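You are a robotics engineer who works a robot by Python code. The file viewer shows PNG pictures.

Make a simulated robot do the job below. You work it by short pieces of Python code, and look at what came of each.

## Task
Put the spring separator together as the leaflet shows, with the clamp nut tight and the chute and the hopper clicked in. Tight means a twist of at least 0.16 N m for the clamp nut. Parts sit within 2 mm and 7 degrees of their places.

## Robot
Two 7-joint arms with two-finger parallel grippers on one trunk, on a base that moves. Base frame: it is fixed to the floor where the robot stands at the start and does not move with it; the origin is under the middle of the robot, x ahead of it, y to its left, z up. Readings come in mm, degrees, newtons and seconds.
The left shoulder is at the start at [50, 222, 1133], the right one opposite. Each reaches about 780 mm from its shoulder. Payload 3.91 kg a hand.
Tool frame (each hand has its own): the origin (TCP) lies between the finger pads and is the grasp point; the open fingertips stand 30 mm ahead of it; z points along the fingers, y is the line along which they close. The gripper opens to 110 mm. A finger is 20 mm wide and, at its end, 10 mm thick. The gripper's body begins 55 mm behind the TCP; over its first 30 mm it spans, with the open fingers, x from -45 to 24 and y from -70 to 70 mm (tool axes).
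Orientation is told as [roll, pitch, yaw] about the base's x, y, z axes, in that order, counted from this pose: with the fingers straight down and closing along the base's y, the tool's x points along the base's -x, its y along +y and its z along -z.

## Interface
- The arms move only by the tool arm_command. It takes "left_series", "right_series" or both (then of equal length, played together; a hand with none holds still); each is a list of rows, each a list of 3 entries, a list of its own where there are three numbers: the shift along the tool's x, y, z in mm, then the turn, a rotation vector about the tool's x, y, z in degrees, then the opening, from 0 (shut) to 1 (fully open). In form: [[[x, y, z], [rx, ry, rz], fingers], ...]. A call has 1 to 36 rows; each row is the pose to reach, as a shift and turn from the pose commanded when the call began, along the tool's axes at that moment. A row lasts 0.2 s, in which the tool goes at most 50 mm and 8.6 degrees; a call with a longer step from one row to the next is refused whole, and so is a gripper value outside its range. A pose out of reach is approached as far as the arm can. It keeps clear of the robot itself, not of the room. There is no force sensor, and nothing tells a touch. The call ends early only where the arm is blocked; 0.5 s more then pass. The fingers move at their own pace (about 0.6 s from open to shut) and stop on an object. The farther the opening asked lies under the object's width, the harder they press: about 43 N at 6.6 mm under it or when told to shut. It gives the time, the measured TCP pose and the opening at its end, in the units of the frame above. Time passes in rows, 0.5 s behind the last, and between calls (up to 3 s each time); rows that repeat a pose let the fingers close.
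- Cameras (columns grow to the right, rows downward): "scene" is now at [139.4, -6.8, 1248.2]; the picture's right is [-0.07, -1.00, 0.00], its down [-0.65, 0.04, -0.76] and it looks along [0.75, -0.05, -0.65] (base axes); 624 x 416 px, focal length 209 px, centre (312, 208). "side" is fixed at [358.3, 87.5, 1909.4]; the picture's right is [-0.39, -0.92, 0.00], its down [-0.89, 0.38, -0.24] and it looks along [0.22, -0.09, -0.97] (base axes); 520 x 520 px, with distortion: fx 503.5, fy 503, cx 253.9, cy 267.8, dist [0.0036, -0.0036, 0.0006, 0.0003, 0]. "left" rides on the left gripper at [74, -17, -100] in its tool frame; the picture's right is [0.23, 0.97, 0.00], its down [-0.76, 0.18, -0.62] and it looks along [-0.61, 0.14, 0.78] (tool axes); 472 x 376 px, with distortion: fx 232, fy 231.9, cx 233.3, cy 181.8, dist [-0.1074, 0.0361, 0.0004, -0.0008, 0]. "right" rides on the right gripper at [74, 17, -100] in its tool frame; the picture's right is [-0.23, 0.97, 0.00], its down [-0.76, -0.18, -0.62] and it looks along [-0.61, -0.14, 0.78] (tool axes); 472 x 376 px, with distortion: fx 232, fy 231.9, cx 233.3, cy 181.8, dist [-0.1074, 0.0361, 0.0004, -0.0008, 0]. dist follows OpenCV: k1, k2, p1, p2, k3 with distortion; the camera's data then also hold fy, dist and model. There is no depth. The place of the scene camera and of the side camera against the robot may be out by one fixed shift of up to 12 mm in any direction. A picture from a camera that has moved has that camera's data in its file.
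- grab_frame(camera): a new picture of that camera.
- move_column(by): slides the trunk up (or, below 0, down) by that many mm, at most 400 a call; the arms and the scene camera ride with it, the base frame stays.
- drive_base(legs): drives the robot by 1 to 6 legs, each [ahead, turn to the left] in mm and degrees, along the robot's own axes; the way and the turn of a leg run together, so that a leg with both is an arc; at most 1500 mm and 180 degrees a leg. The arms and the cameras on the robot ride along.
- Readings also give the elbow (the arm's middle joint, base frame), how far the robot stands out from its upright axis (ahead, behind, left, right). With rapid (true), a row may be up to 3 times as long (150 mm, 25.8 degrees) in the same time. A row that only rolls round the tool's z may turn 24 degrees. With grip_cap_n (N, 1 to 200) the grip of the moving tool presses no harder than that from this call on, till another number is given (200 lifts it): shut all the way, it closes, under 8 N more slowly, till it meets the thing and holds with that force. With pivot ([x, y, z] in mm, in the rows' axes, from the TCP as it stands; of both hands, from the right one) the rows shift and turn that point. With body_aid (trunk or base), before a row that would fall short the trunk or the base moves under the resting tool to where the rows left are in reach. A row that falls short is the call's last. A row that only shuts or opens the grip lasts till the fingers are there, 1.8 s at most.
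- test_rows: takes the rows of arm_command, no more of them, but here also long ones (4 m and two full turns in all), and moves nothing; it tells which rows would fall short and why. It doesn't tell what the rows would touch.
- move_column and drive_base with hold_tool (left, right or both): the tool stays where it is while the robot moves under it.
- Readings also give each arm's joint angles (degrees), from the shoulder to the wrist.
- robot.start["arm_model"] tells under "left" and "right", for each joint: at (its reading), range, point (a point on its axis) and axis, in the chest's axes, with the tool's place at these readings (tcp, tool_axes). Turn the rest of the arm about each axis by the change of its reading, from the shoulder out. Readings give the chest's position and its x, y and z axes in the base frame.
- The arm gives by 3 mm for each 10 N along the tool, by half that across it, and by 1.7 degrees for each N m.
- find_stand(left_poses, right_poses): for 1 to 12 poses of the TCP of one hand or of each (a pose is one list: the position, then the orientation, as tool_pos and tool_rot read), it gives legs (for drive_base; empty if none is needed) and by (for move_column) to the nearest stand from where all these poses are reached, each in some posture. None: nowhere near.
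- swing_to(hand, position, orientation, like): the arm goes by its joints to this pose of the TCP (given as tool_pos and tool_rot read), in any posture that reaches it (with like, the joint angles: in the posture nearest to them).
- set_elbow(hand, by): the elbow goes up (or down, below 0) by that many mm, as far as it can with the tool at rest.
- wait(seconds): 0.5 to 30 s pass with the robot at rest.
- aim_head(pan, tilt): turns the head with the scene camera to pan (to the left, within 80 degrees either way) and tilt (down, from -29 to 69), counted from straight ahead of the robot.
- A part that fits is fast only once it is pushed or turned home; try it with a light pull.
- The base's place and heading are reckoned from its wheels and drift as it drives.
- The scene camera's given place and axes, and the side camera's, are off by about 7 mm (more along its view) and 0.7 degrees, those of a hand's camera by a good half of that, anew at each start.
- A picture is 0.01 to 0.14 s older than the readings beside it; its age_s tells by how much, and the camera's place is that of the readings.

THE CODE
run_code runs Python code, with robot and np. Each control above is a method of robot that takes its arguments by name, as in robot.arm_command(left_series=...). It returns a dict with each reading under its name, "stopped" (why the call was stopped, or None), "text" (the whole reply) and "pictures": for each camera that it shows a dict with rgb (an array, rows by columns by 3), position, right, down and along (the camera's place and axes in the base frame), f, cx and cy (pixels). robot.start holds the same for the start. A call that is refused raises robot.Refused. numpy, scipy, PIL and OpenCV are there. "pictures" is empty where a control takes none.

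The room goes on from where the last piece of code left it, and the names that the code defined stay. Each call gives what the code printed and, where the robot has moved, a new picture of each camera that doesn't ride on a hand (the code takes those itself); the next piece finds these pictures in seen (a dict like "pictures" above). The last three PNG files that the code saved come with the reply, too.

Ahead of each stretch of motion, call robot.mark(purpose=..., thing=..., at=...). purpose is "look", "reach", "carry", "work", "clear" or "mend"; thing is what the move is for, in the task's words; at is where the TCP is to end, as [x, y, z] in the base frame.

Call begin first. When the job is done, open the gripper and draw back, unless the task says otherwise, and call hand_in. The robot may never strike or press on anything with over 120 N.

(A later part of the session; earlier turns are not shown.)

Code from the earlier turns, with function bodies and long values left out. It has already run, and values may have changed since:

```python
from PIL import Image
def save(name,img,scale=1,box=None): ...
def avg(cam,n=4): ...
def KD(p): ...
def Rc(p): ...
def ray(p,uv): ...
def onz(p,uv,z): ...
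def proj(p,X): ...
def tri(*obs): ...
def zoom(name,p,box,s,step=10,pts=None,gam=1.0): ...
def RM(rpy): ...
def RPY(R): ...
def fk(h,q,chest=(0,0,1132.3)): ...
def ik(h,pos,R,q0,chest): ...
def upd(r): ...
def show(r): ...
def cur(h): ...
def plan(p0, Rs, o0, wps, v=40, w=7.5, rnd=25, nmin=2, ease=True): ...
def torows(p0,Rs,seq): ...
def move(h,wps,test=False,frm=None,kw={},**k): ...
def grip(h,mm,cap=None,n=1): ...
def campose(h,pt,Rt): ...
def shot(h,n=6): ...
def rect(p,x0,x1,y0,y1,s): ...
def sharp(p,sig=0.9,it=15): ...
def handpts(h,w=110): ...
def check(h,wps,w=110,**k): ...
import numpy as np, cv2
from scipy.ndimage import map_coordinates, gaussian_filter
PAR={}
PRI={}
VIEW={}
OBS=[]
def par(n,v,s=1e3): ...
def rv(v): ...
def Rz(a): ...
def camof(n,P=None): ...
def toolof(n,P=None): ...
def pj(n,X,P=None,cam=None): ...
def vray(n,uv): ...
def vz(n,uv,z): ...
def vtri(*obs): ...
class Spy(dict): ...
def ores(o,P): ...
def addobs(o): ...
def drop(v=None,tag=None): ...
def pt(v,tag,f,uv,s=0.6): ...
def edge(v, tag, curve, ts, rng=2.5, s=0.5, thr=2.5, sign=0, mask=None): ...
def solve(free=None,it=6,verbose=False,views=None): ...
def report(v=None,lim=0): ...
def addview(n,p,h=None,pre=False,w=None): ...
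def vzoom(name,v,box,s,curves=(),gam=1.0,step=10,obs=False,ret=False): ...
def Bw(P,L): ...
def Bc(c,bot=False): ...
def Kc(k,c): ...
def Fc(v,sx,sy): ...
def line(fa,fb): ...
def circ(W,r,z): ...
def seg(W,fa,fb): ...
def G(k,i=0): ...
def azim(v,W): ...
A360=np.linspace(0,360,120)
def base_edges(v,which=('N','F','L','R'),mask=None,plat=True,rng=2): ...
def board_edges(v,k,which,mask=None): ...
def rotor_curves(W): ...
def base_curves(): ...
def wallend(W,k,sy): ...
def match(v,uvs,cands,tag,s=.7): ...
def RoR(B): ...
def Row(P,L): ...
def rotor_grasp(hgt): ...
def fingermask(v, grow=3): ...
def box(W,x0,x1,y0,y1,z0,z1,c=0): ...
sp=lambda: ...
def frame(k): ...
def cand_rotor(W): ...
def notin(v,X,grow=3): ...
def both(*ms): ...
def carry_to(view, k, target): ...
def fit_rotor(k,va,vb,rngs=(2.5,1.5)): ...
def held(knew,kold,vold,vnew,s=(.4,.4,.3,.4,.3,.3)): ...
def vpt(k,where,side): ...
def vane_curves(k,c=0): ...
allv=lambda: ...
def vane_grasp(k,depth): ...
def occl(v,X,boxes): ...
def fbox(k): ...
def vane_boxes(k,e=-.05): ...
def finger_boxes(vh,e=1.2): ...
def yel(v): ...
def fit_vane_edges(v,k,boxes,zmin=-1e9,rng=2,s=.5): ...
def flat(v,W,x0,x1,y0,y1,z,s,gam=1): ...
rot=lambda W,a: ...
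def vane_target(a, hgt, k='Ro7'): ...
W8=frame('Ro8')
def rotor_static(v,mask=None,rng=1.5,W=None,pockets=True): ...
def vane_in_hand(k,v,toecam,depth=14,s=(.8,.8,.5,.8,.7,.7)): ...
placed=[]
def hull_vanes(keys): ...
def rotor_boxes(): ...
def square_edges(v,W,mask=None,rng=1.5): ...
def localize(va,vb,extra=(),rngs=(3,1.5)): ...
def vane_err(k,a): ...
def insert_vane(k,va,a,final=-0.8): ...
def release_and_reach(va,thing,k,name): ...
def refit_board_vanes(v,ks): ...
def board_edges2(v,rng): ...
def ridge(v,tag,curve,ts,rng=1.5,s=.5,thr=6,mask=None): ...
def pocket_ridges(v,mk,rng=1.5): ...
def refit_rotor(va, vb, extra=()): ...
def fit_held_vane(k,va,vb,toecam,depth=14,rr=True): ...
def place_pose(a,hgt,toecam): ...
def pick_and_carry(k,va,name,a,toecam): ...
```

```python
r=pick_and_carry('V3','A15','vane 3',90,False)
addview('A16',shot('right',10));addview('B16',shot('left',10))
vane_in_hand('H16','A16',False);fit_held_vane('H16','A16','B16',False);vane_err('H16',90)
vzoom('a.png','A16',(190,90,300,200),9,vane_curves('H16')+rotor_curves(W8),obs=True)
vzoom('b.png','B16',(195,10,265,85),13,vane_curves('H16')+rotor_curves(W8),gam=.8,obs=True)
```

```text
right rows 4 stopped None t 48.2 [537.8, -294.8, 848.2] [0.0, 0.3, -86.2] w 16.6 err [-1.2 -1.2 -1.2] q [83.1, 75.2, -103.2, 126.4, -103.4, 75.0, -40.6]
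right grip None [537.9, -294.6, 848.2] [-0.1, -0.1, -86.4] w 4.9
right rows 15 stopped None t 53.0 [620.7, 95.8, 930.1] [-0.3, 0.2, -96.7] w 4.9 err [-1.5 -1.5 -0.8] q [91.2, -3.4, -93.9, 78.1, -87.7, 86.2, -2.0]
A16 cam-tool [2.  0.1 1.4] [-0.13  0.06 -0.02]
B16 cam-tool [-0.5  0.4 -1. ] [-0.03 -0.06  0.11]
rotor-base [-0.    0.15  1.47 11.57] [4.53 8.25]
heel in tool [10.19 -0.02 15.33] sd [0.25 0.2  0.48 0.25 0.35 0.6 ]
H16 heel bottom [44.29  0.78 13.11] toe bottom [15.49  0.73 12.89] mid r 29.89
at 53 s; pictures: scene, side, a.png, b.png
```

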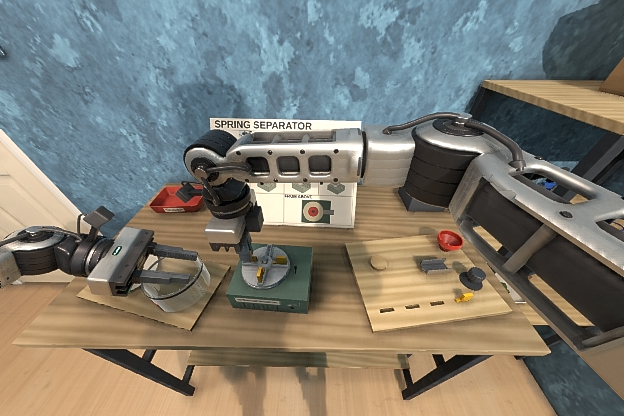

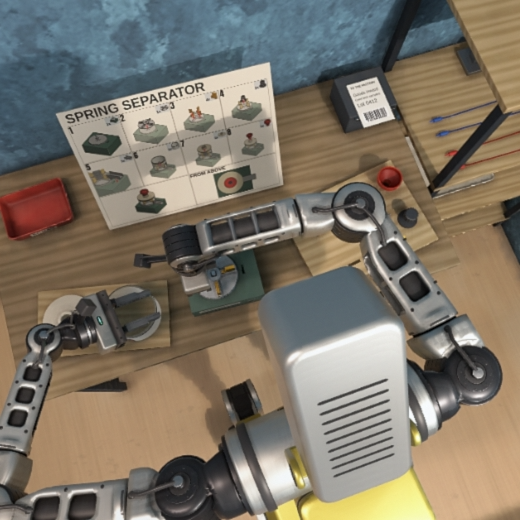

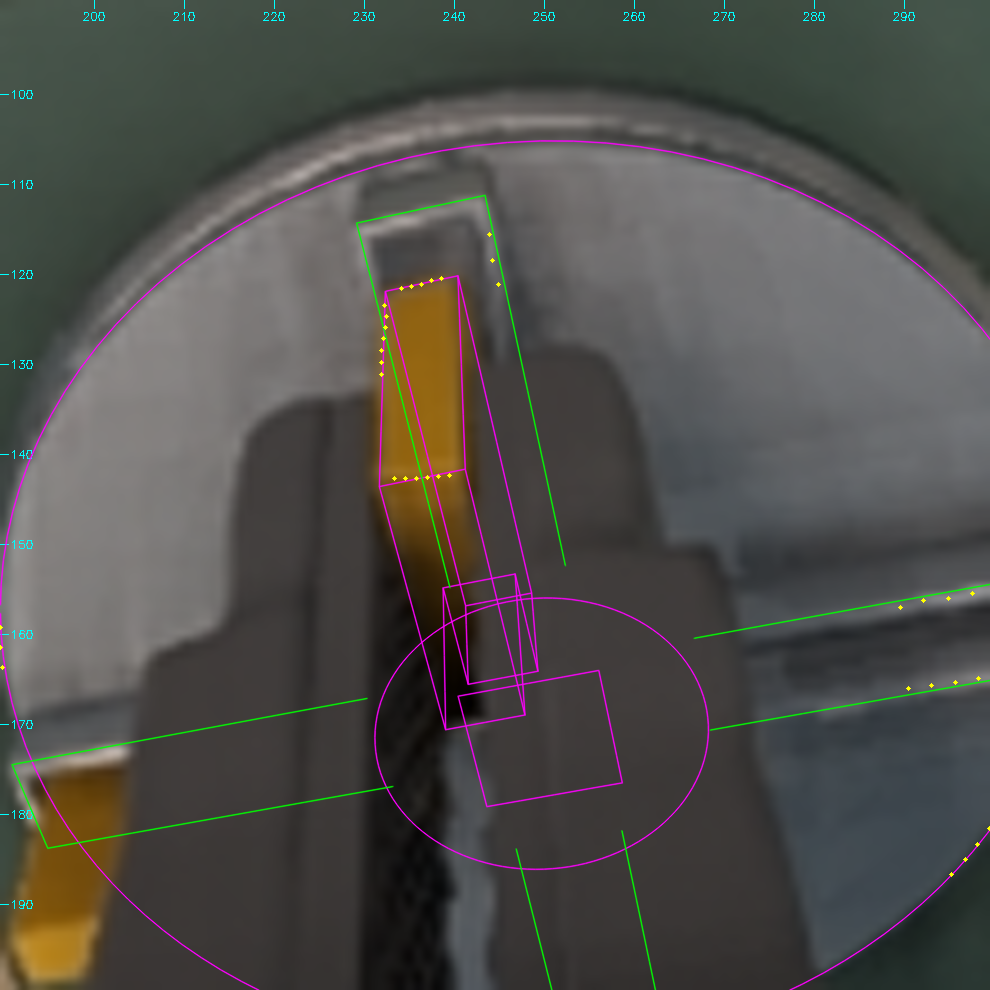

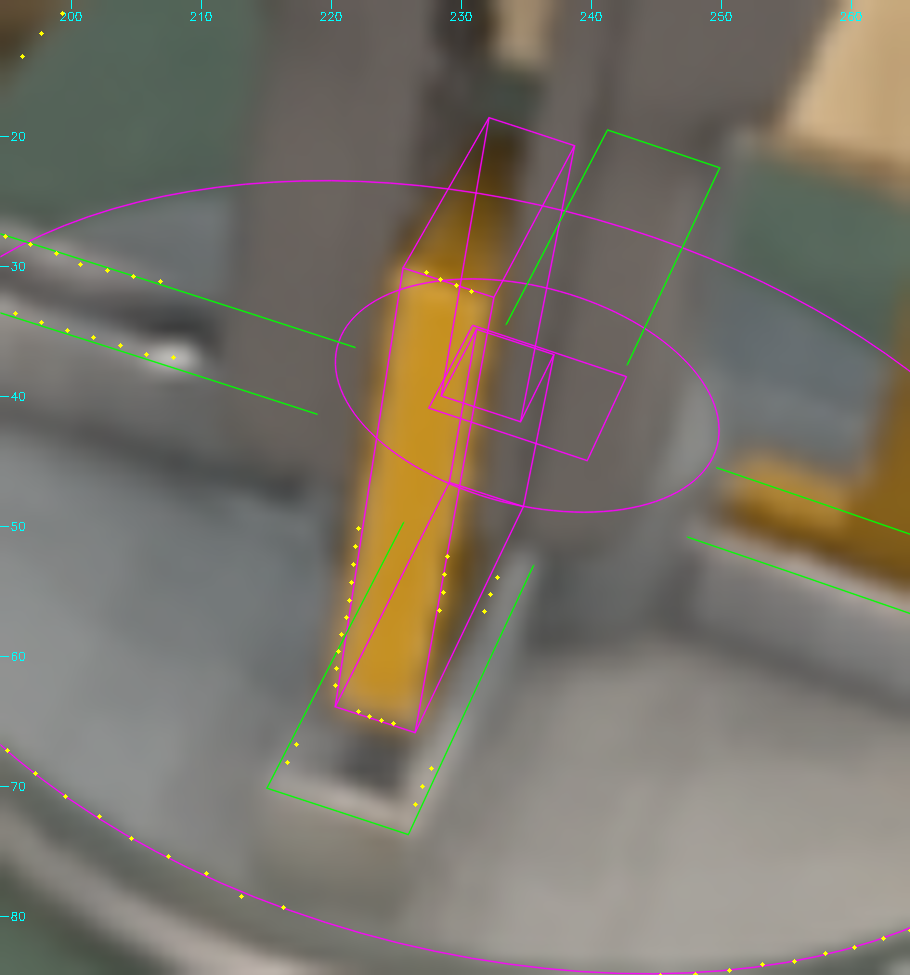

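```python
r=insert_vane('H16','A16',90)
addview('A17',shot('right',10));addview('B17',shot('left',10))
vane_in_hand('H17','A17',False,14.6);fit_held_vane('H17','A17','B17',False,14.6);vane_err('H17',90)
vzoom('a.png','A17',(190,90,300,200),7,vane_curves('H17')+rotor_curves(W8))
vzoom('b.png','B17',(195,10,265,85),10,vane_curves('H17')+rotor_curves(W8),gam=.8)
```

```text
right rows 7 stopped None t 54.7 [622.6, 96.5, 918.1] [0.2, -0.3, -96.8] w 4.9 err [ 0.2 -0.5  1.7] q [90.2, -4.1, -95.2, 77.5, -88.9, 85.2, -1.7]
A17 cam-tool [-0.1 -0.4 -2. ] [ 0.05 -0.    0.15]
B17 cam-tool [-0.6  0.4 -1. ] [ 0.18 -0.02 -0.18]
rotor-base [-0.07  0.28  1.97 11.54] [4.65 8.36]
heel in tool [10.25 -0.02 15.17] sd [0.29 0.28 0.5  0.37 0.7  0.67]
H17 heel bottom [45.27  0.22 -0.09] toe bottom [16.46  0.36 -0.1 ] mid r 30.87
at 55 s; pictures: scene, side, a.png, b.png
```

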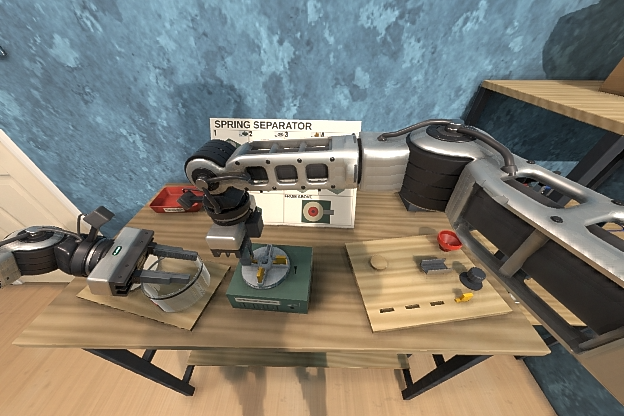

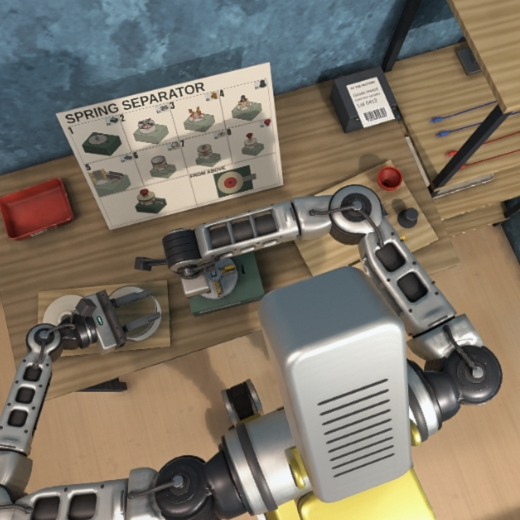

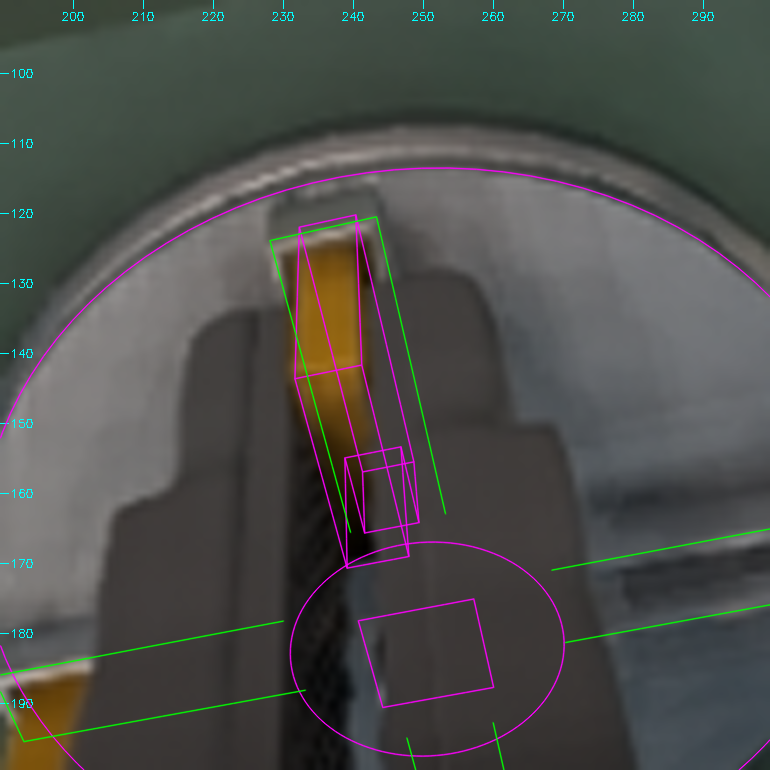

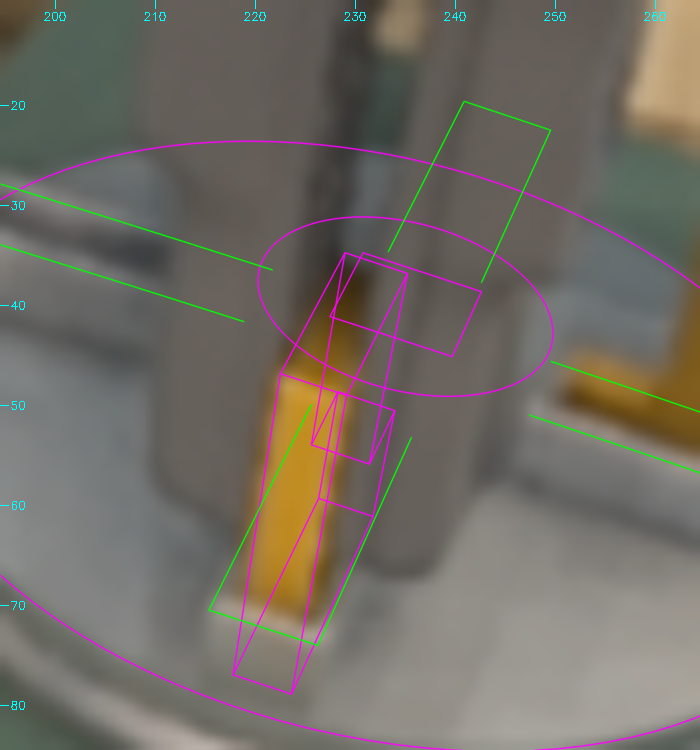

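```python
r=release_and_reach('A17','vane 3','V4','vane 4')
addview('A18',shot('right',10));addview('B18',shot('left',10))
refit_board_vanes('A18',['V4']);print(PAR['v_A18'],PAR['V4'])
par('P3',PAR['H17'],[1,1,1,1,2,2]);placed.append('P3')
vzoom('a.png','A18',(200,80,290,210),7,allv(),obs=True)
vzoom('b.png','B18',(170,0,305,100),7,vane_curves('P3'),gam=.8)
vzoom('c.png','A18',(230,20,472,240),5,step=20)
```

```text
right grip None [622.6, 96.5, 917.9] [0.2, -0.3, -97.1] w 16.7
right rows 16 stopped None t 58.9 [539.4, -359.5, 874.4] [0.0, 0.2, -86.6] w 21.9 err [-3.6 -1.1 -1.1] q [83.1, 85.4, -97.4, 122.8, -98.1, 78.2, -55.1]
A18 cam-tool [ 2.  -1.4  0.9] [-0.05  0.02 -0.14]
B18 cam-tool [-0.5  0.4 -1. ] [-0.02  0.02 -0.18]
[ 0.41544526  0.82408015 -0.34210844  0.01157264 -0.01896757 -0.01904781] [ 543.54923521 -369.72680673   93.49884244  831.89638206   -0.95308813   -0.20016653]
at 59 s; pictures: scene, side, a.png, b.png, c.png
```

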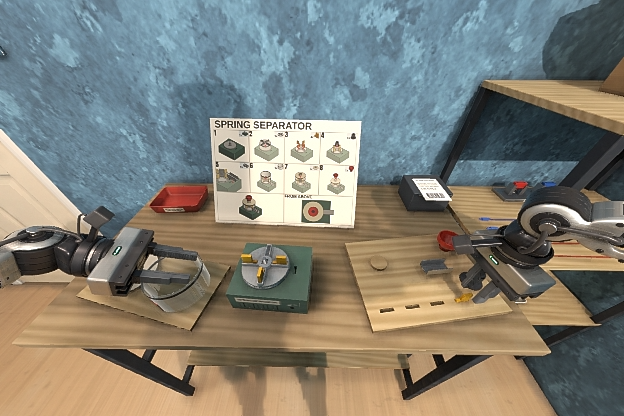

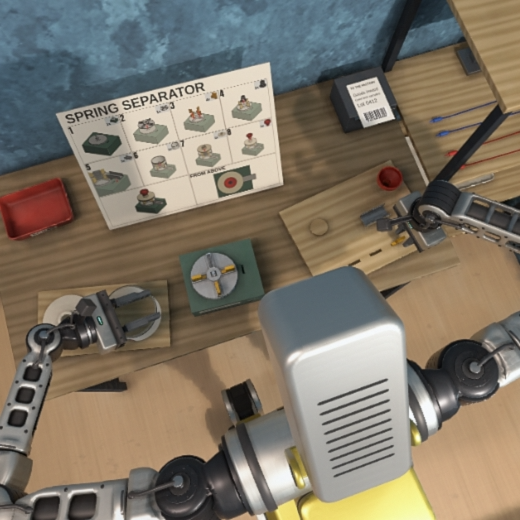

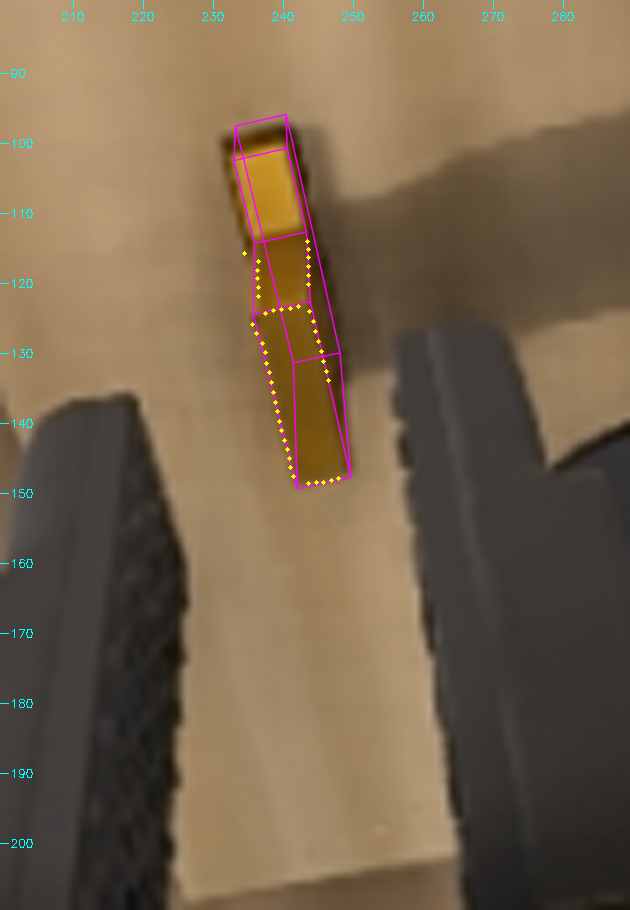

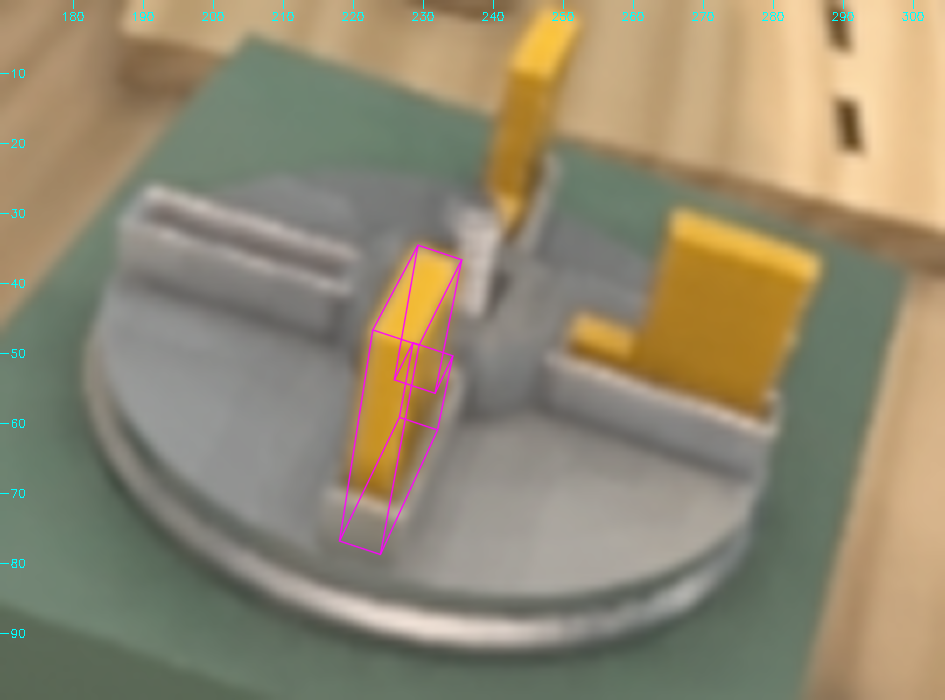

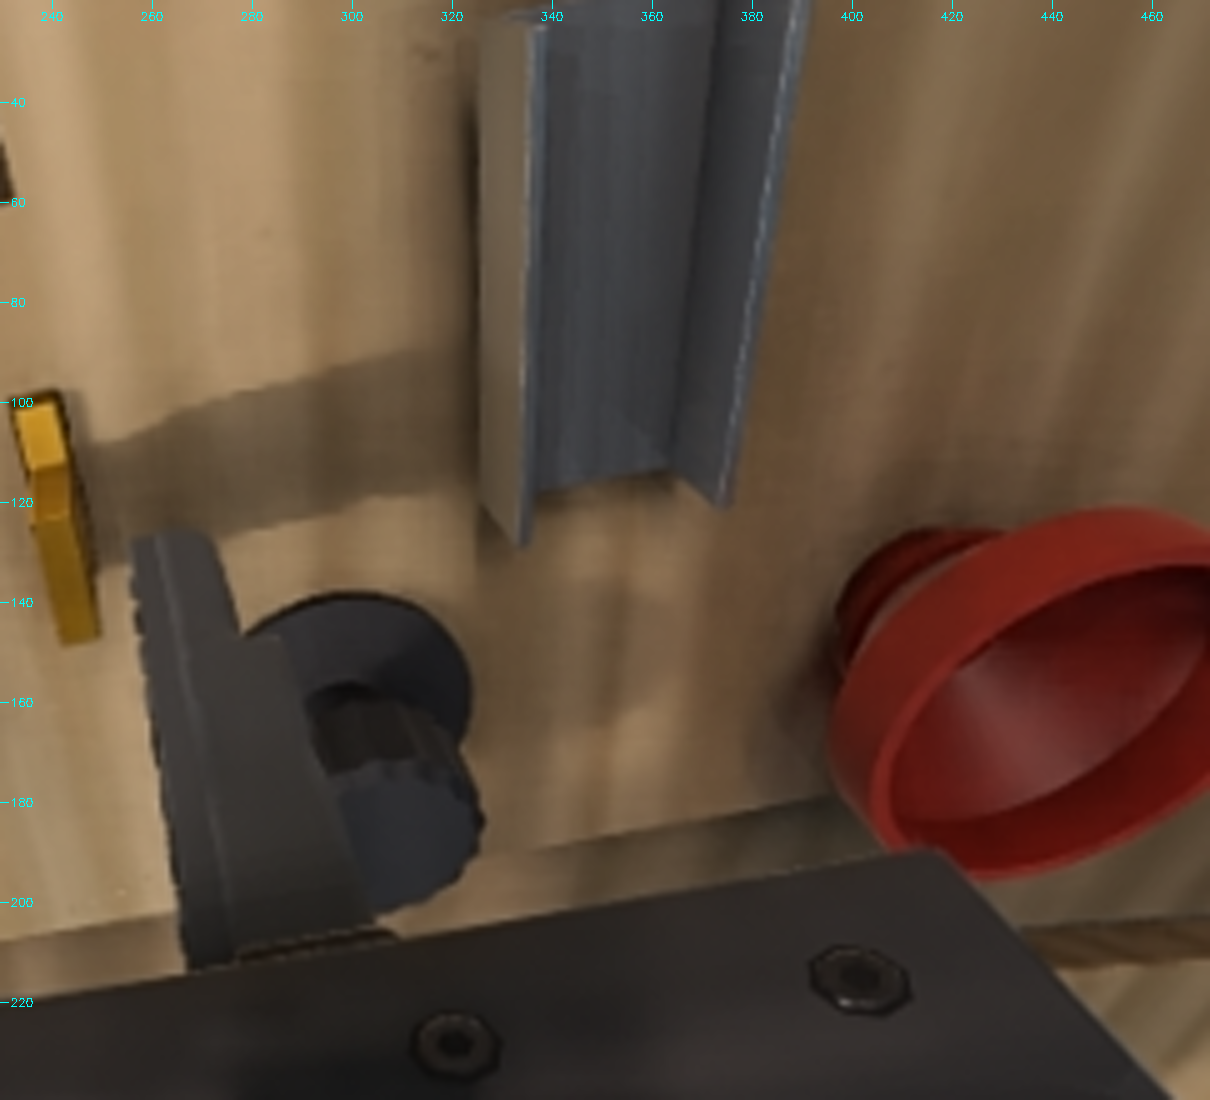

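```python
PRI['V4'][0][3]=833.3;PRI['V4'][1][3]=.4;solve(it=2,free=['V4','v_A18','v_A15','v_A2','v_A3']);print(PAR['V4'],PAR['v_A18'])
r=pick_and_carry('V4','A18','vane 4',0,True)
addview('A19',shot('right',10));addview('B19',shot('left',10))
vane_in_hand('H19','A19',True);fit_held_vane('H19','A19','B19',True);vane_err('H19',0)
vzoom('a.png','A19',(190,60,300,180),9,vane_curves('H19')+rotor_curves(W8),obs=True)
vzoom('b.png','B19',(170,0,250,60),13,vane_curves('H19')+rotor_curves(W8),gam=.8,obs=True)
vzoom('c.png','A19',(0,0,472,240),3,base_curves(),step=20)
```

```text
[ 543.58714561 -368.95313671   93.48367662  832.83902013   -1.27753117   -0.16782548] [ 0.4035255   1.11462977 -0.36463772  0.0166239  -0.0163114  -0.01668683]
right rows 4 stopped None t 60.3 [544.0, -357.8, 848.6] [-0.2, -0.3, -86.6] w 15.8 err [ 1.   1.4 -0. ] q [79.9, 83.2, -99.2, 120.8, -101.3, 74.5, -54.1]
right grip None [543.8, -357.8, 848.7] [-0.2, -0.3, -86.6] w 4.9
right rows 17 stopped None t 65.2 [655.1, 60.7, 930.3] [-0.1, 0.0, -6.6] w 4.9 err [ 1.6  2.7 -0.6] q [90.7, 1.8, -93.3, 76.9, -88.5, 87.1, -98.3]
A19 cam-tool [ 2.2 -0.5 -0.2] [-0.04 -0.07 -0.05]
B19 cam-tool [-0.5  0.4 -1. ] [ 0.18 -0.03 -0.09]
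rotor-base [ 0.12  0.14  1.82 11.52] [4.71 8.3 ]
heel in tool [-10.37  -0.12  15.35] sd [0.13 0.3  0.45 0.2  0.63 0.35]
H19 heel bottom [47.34  1.56 13.25] toe bottom [18.53  1.58 13.37] mid r 32.93
at 65 s; pictures: scene, side, a.png, b.png, c.png
```

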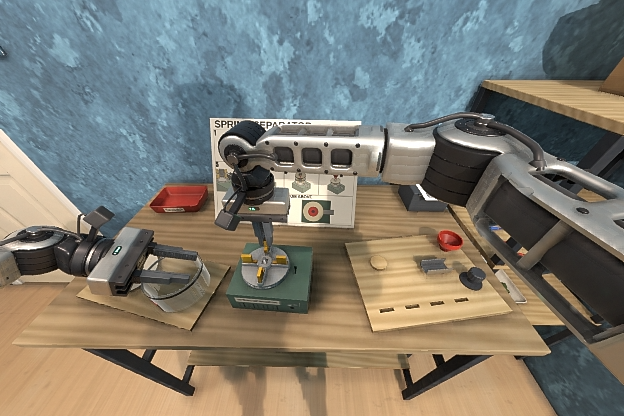

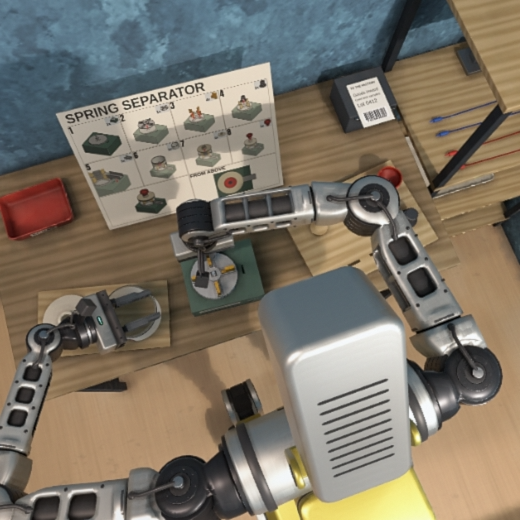

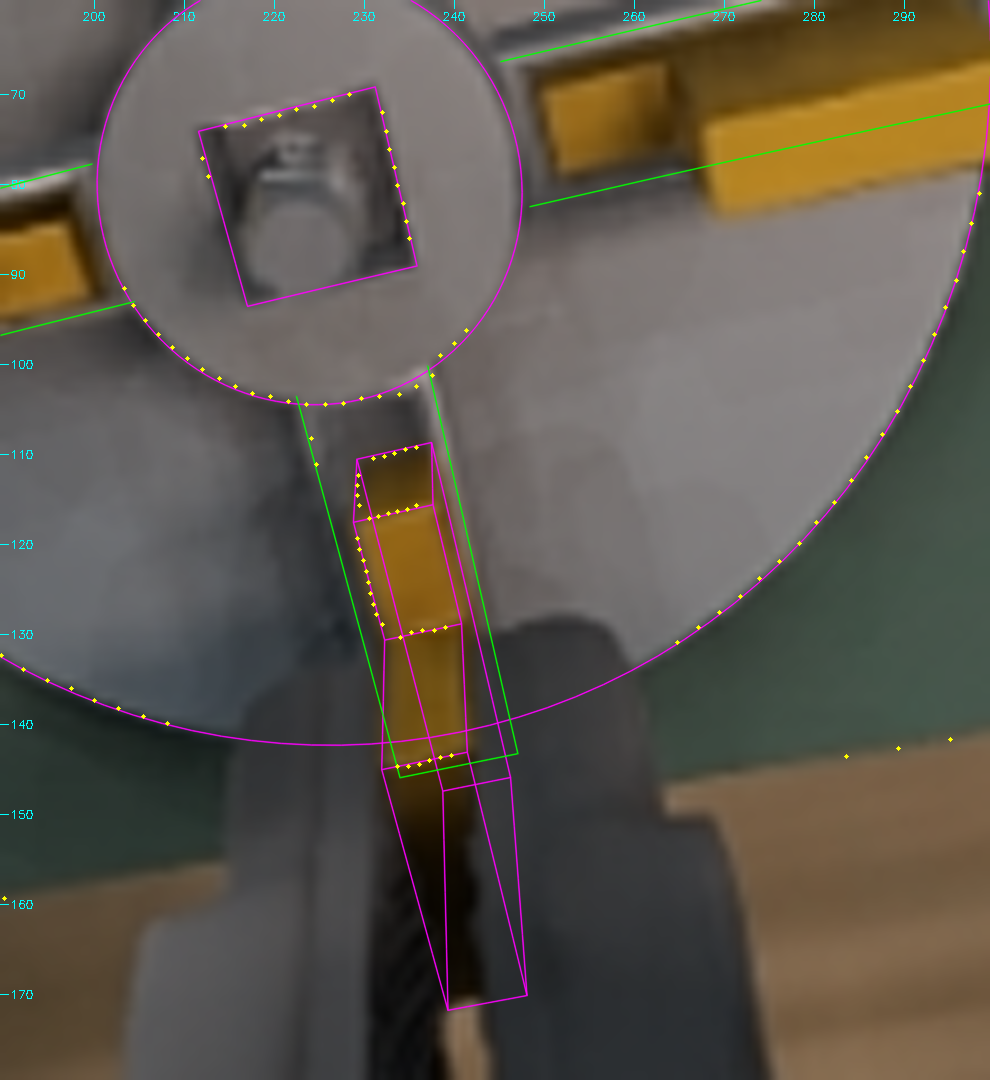

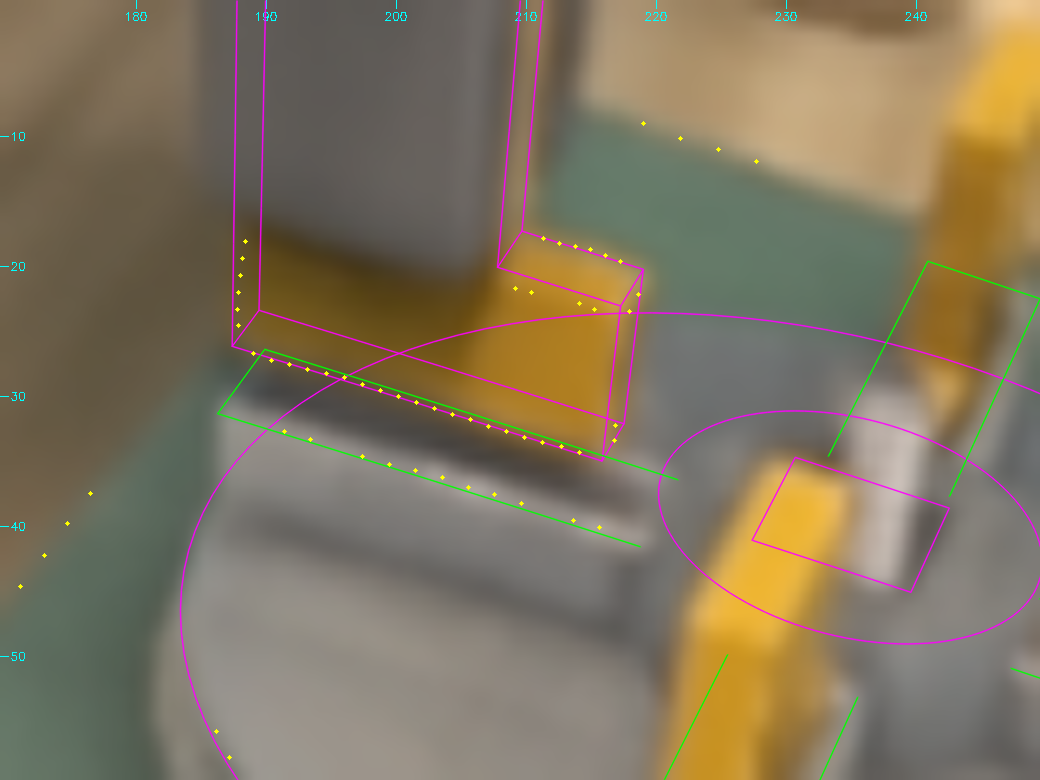

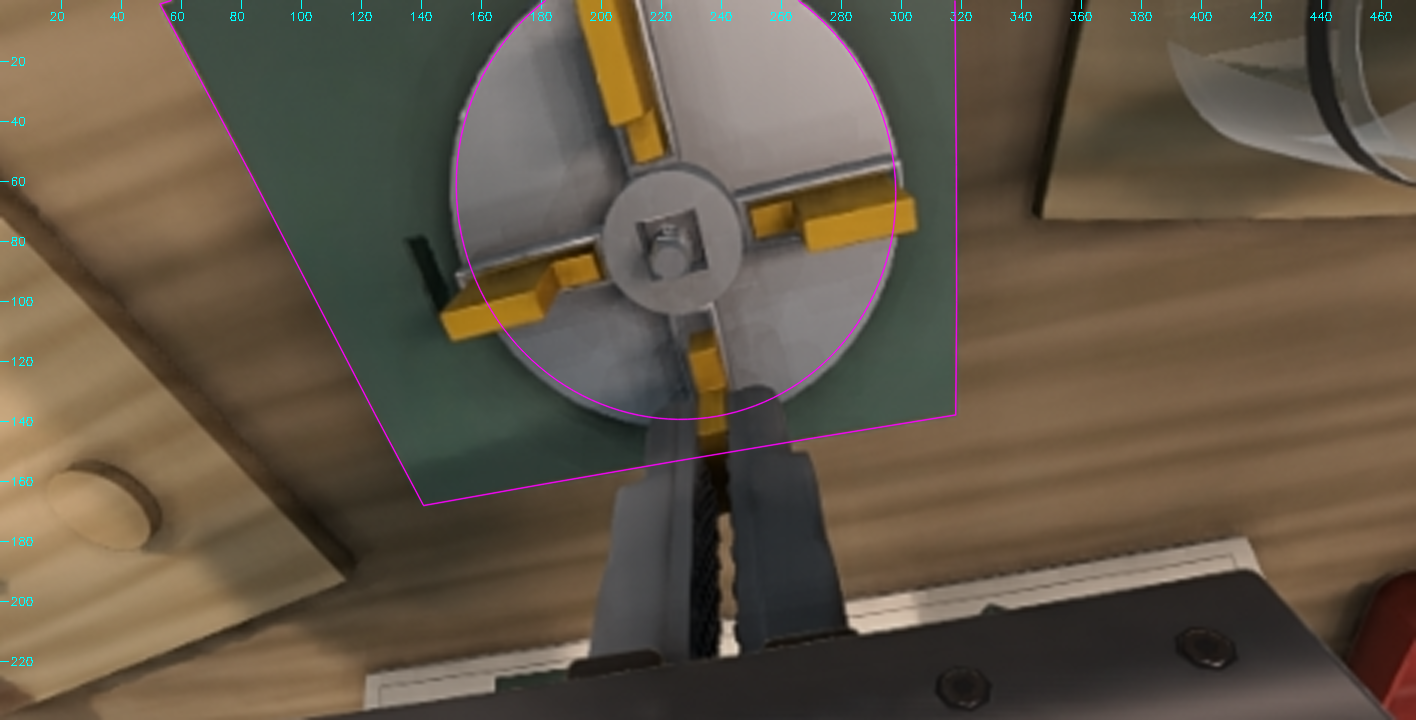

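```python
p1,Rg=carry_to('A19','H19',vane_target(0,11.3,'Ro8'));p2,_=carry_to('A19','H19',vane_target(0,-.8,'Ro8'))
r=move('right',[(p1,Rg,0,1.5),(p2,Rg,0)],frm=toolof('A19'),v=3.5,rnd=.5)
addview('A20',shot('right',10));addview('B20',shot('left',10))
vane_in_hand('H20','A20',True,14.6);fit_held_vane('H20','A20','B20',True,14.6);vane_err('H20',0)
vzoom('b.png','B20',(170,0,305,100),7,vane_curves('H20'),gam=.8)
Image.fromarray(np.hstack([vzoom('','A3',(0,160,85,245),9,gam=.55,ret=True),vzoom('','A2',(85,130,153,198),11,gam=.55,ret=True)[:748].repeat(1,0)][0:1]+[np.pad(vzoom('','A2',(85,130,153,198),11,gam=.55,ret=True),((0,17),(0,0),(0,0)))])).save('a.png')
Image.fromarray(np.hstack([vzoom('','A18',(265,130,340,205),10,gam=.55,ret=True),vzoom('','C5',(448,253,498,303),15,gam=.6,ret=True)])).save('c.png')
```

```text
right rows 7 stopped None t 66.8 [652.6, 58.3, 916.9] [0.0, 0.0, -6.6] w 4.9 err [-0.4  0.4  0.5] q [89.5, 2.2, -94.2, 77.6, -89.6, 85.8, -97.8]
A20 cam-tool [ 1.5 -0.5  0.4] [-0.03 -0.09 -0.  ]
B20 cam-tool [-0.5  0.4 -1. ] [ 0.18 -0.04 -0.08]
rotor-base [-0.04  0.02  2.06 11.47] [4.71 8.3 ]
heel in tool [-10.57   0.03  15.68] sd [0.16 0.31 0.48 0.3  0.65 0.45]
H20 heel bottom [45.66 -0.36 -0.35] toe bottom [16.85 -0.24 -0.25] mid r 31.26
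at 67 s; pictures: scene, side, b.png, a.png, c.png
```

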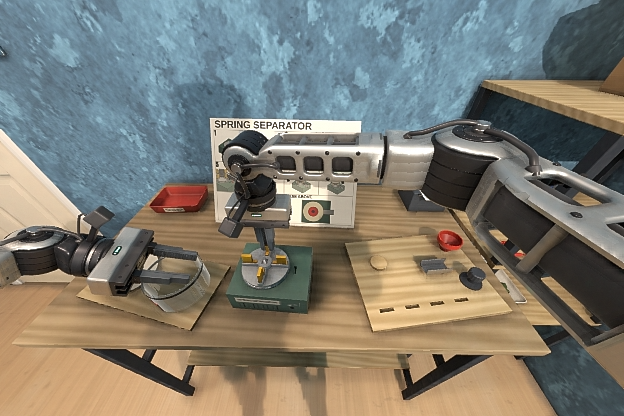

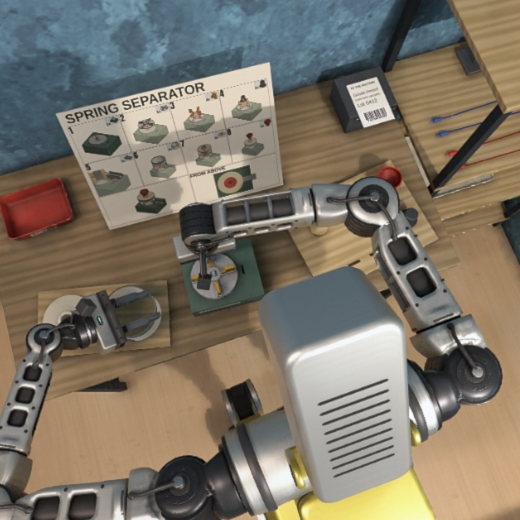

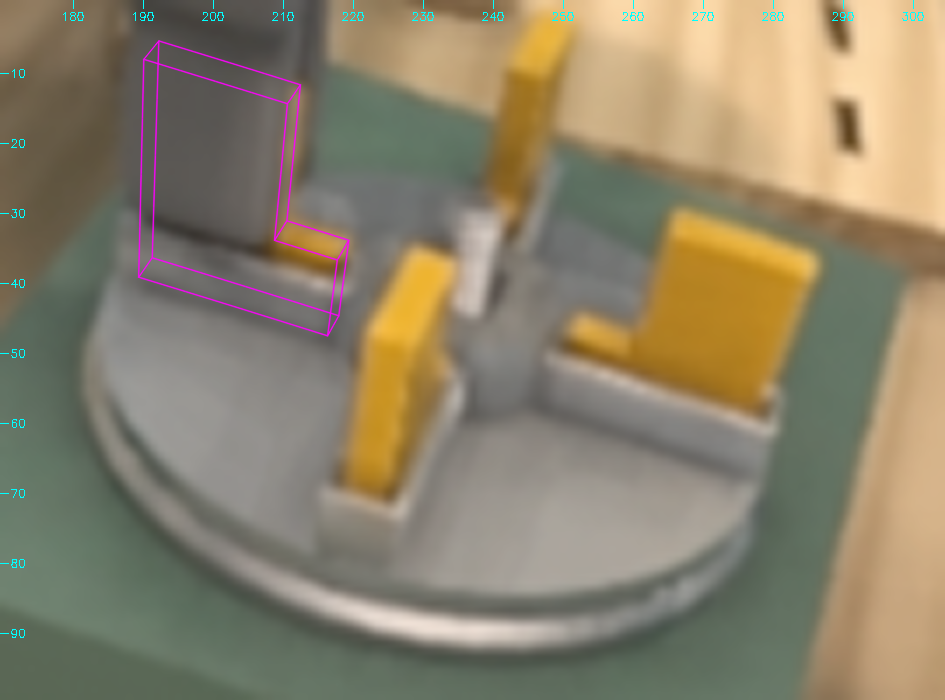

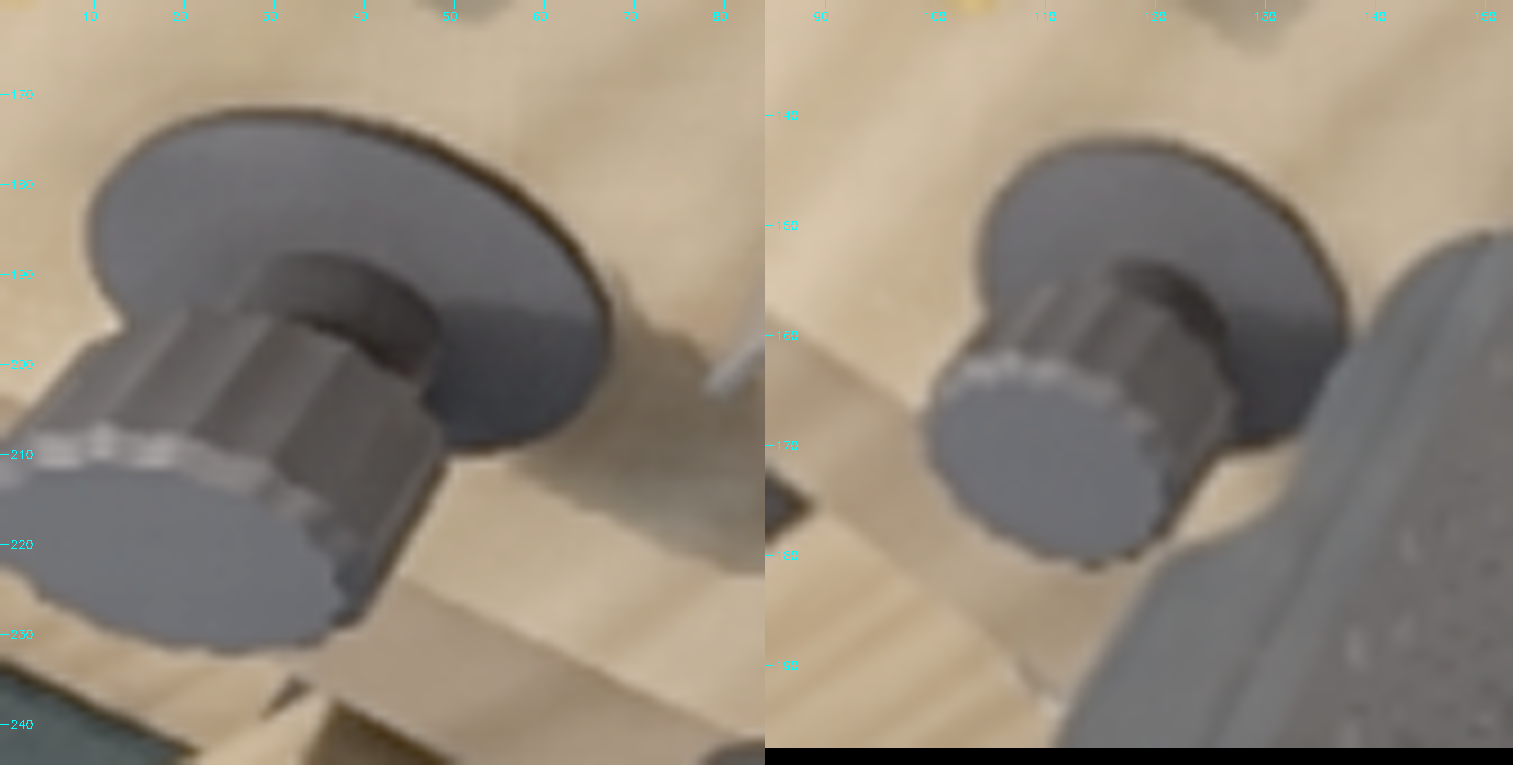

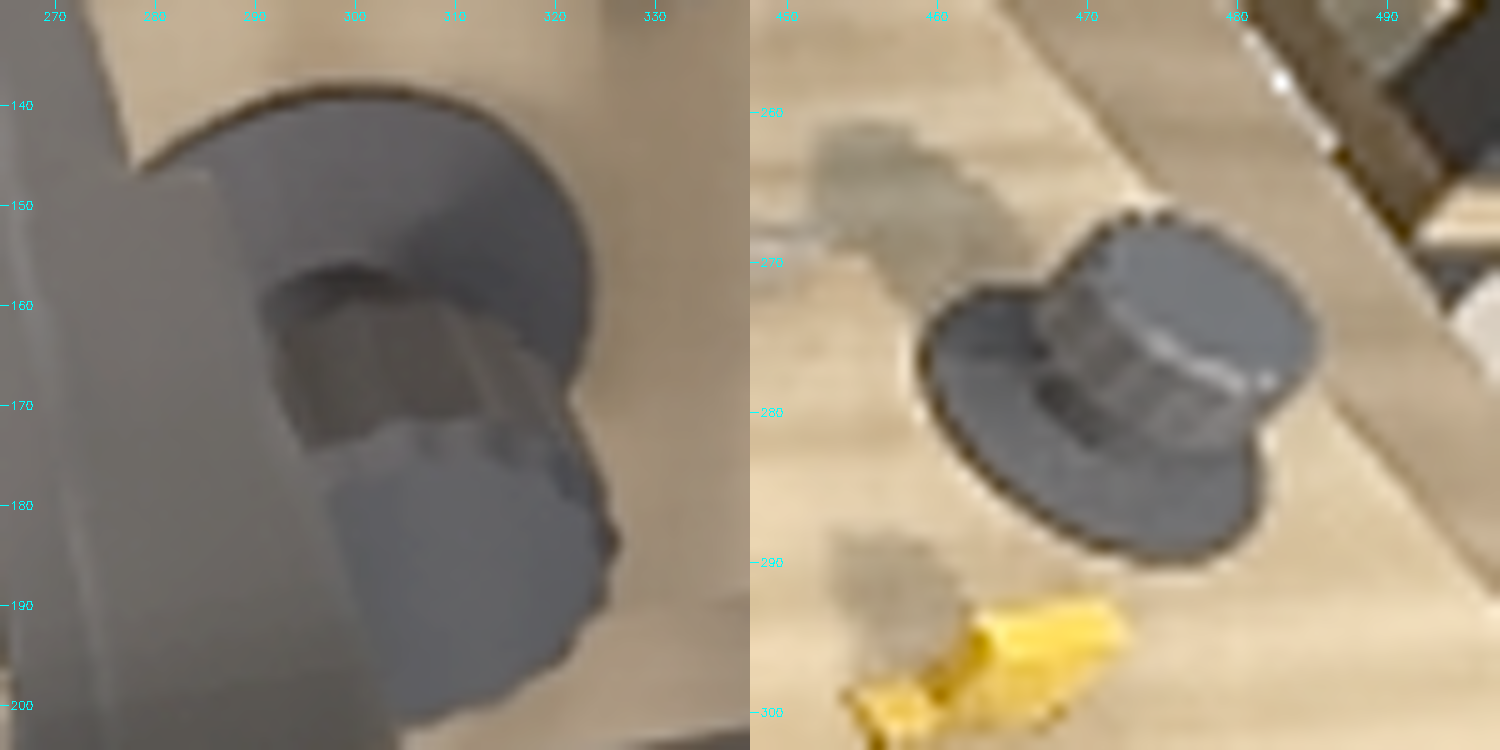

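```python
par('P4',PAR['H20'],[1,1,1,1,2,2]);placed.append('P4')
# nut frame: origin at the flange's top centre.  Nd: flange r, flange thickness, knob r, knob top, knob bottom, neck r
par('N',[594,-400,0,813,0,0],[1e3,1e3,1,1e3,.5,.5]);par('Nd',[24,3,16,33,14,10],[5,1.5,5,10,10,5]);WN=frame('N')
for v,uv in [('A2',(110,171.5)),('A18',(309,188.5)),('C5',(478,272.3)),('R0',(217.5,188.5)),('A3',(17,221.5))]: pt(v,'nuttop',lambda P:WN(P,[0,0,P['Nd'][3]]),uv,1)
for v,uv in [('A2',(120,156.3)),('A3',(38.3,191)),('C5',(470.3,280.8)),('A18',(299,160))]: pt(v,'nutfl',lambda P:WN(P,[0,0,0]),uv,1.5)
solve(it=4,free=['N','Nd'],verbose=True)
def nut_curves(W):
    d=PAR['Nd'];return [circ(W,d[0],0)(PAR,A360),(circ(W,d[0],-d[1])(PAR,A360),2),(circ(W,d[2],d[3])(PAR,A360),1),(circ(W,d[2],d[4])(PAR,A360),1),(circ(W,d[5],0)(PAR,A360),3)]
for rng in(3,2,1.5):
    for v in('A2','A3','A18','C5','R0'):
        mk=fingermask(v) if v[0]!='C' else (lambda a:np.ones(len(a),bool));a=azim(v,WN)
        kn=notin(v,[np.vstack([circ(WN,17,z)(PAR,A360) for z in(10,PAR['Nd'][3])])],2)
        edge(v,'eNfl',circ(WN,G('Nd',0),0),a+np.linspace(-130,130,60),rng=rng,mask=both(mk,kn))
        edge(v,'eNtop',circ(WN,lambda P:P['Nd'][2]-1,G('Nd',3)),a+180+np.linspace(-70,70,30),rng=rng,mask=mk)
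    drop(tag='nutfl');drop(tag='nuttop')
    solve(it=3,free=['N','Nd','v_A18','v_A3','v_A2'],verbose=rng==1.5)
Image.fromarray(np.hstack([vzoom('','A3',(0,160,75,235),10,nut_curves(WN),gam=.55,ret=True),vzoom('','A18',(265,130,340,205),10,nut_curves(WN),gam=.55,ret=True)])).save('a.png')
print(PAR['KR'])
```

```text
N [ 582.73 -399.92    0.    813.41    0.03    0.02] +- [0.57 1.59 1.   2.05 0.5  0.47]
Nd [24.    3.   16.   35.64 14.   10.  ] +- [ 5.    1.5   5.    1.38 10.    5.  ]
v_A2 [ 0.57  0.    0.11 -0.03 -0.03 -0.01] +- [0.19 0.18 0.17 0.06 0.07 0.03]
v_A3 [-0.5  -0.31  0.25  0.08  0.01 -0.08] +- [0.07 0.07 0.08 0.05 0.05 0.02]
v_A18 [ 0.39  0.94 -0.54  0.02 -0.01 -0.03] +- [0.1  0.2  0.29 0.09 0.08 0.07]
N [ 583.46 -401.9    -0.    811.48   -0.3    -0.05] +- [0.16 0.36 1.   0.42 0.45 0.34]
Nd [23.25  3.   15.33 35.24 14.   10.  ] +- [ 0.13  1.5   0.33  0.44 10.    5.  ]
[ 613.72173193 -289.88720119    3.48846318  811.20652378  109.69842129  149.92903216]
at 67 s; pictures: a.png
```

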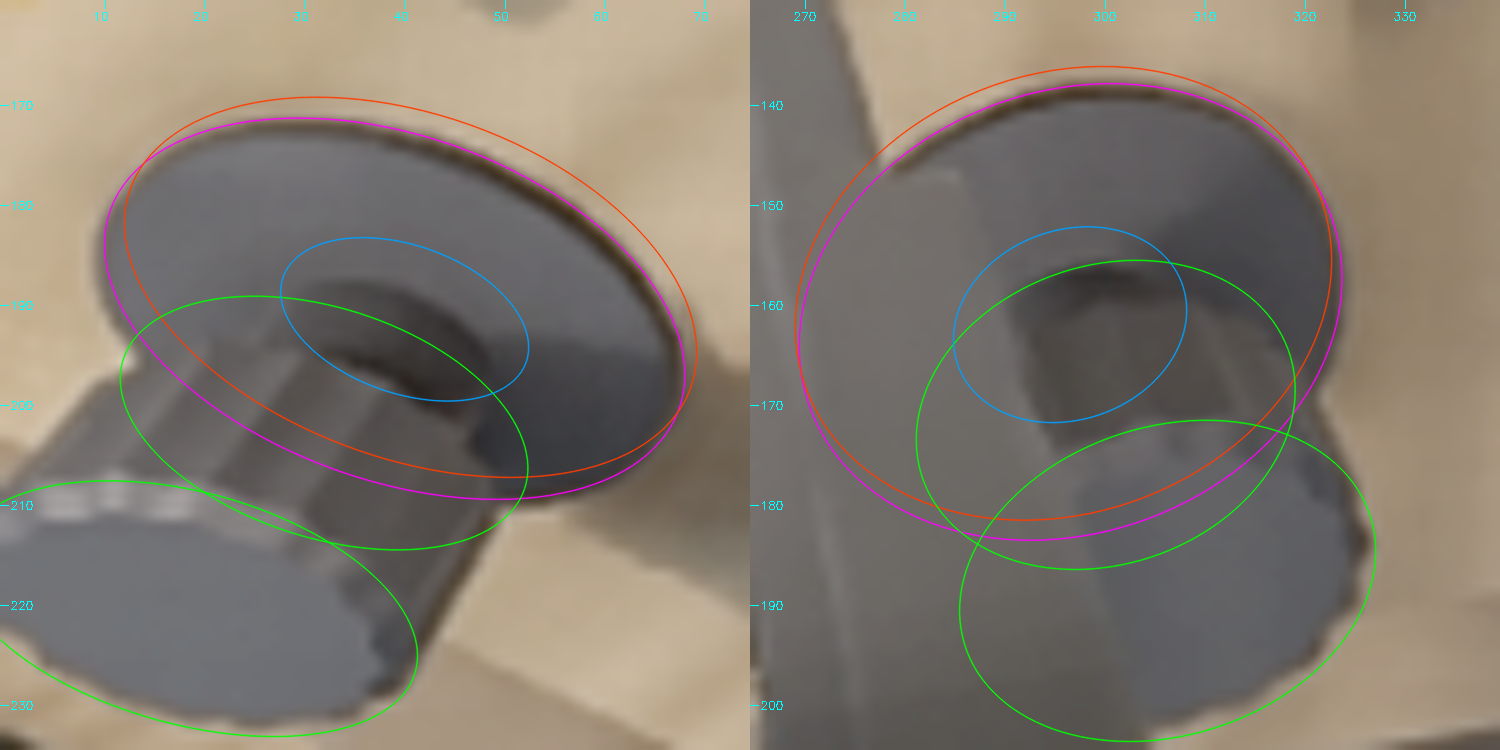

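```python
vzoom('a.png','C8',(440,60,624,340),4,step=20);vzoom('b.png','S0',(390,60,520,230),6,step=10);vzoom('c.png','A2',(0,130,150,245),8,gam=.6)
```

```text
at 67 s; pictures: a.png, b.png, c.png
```

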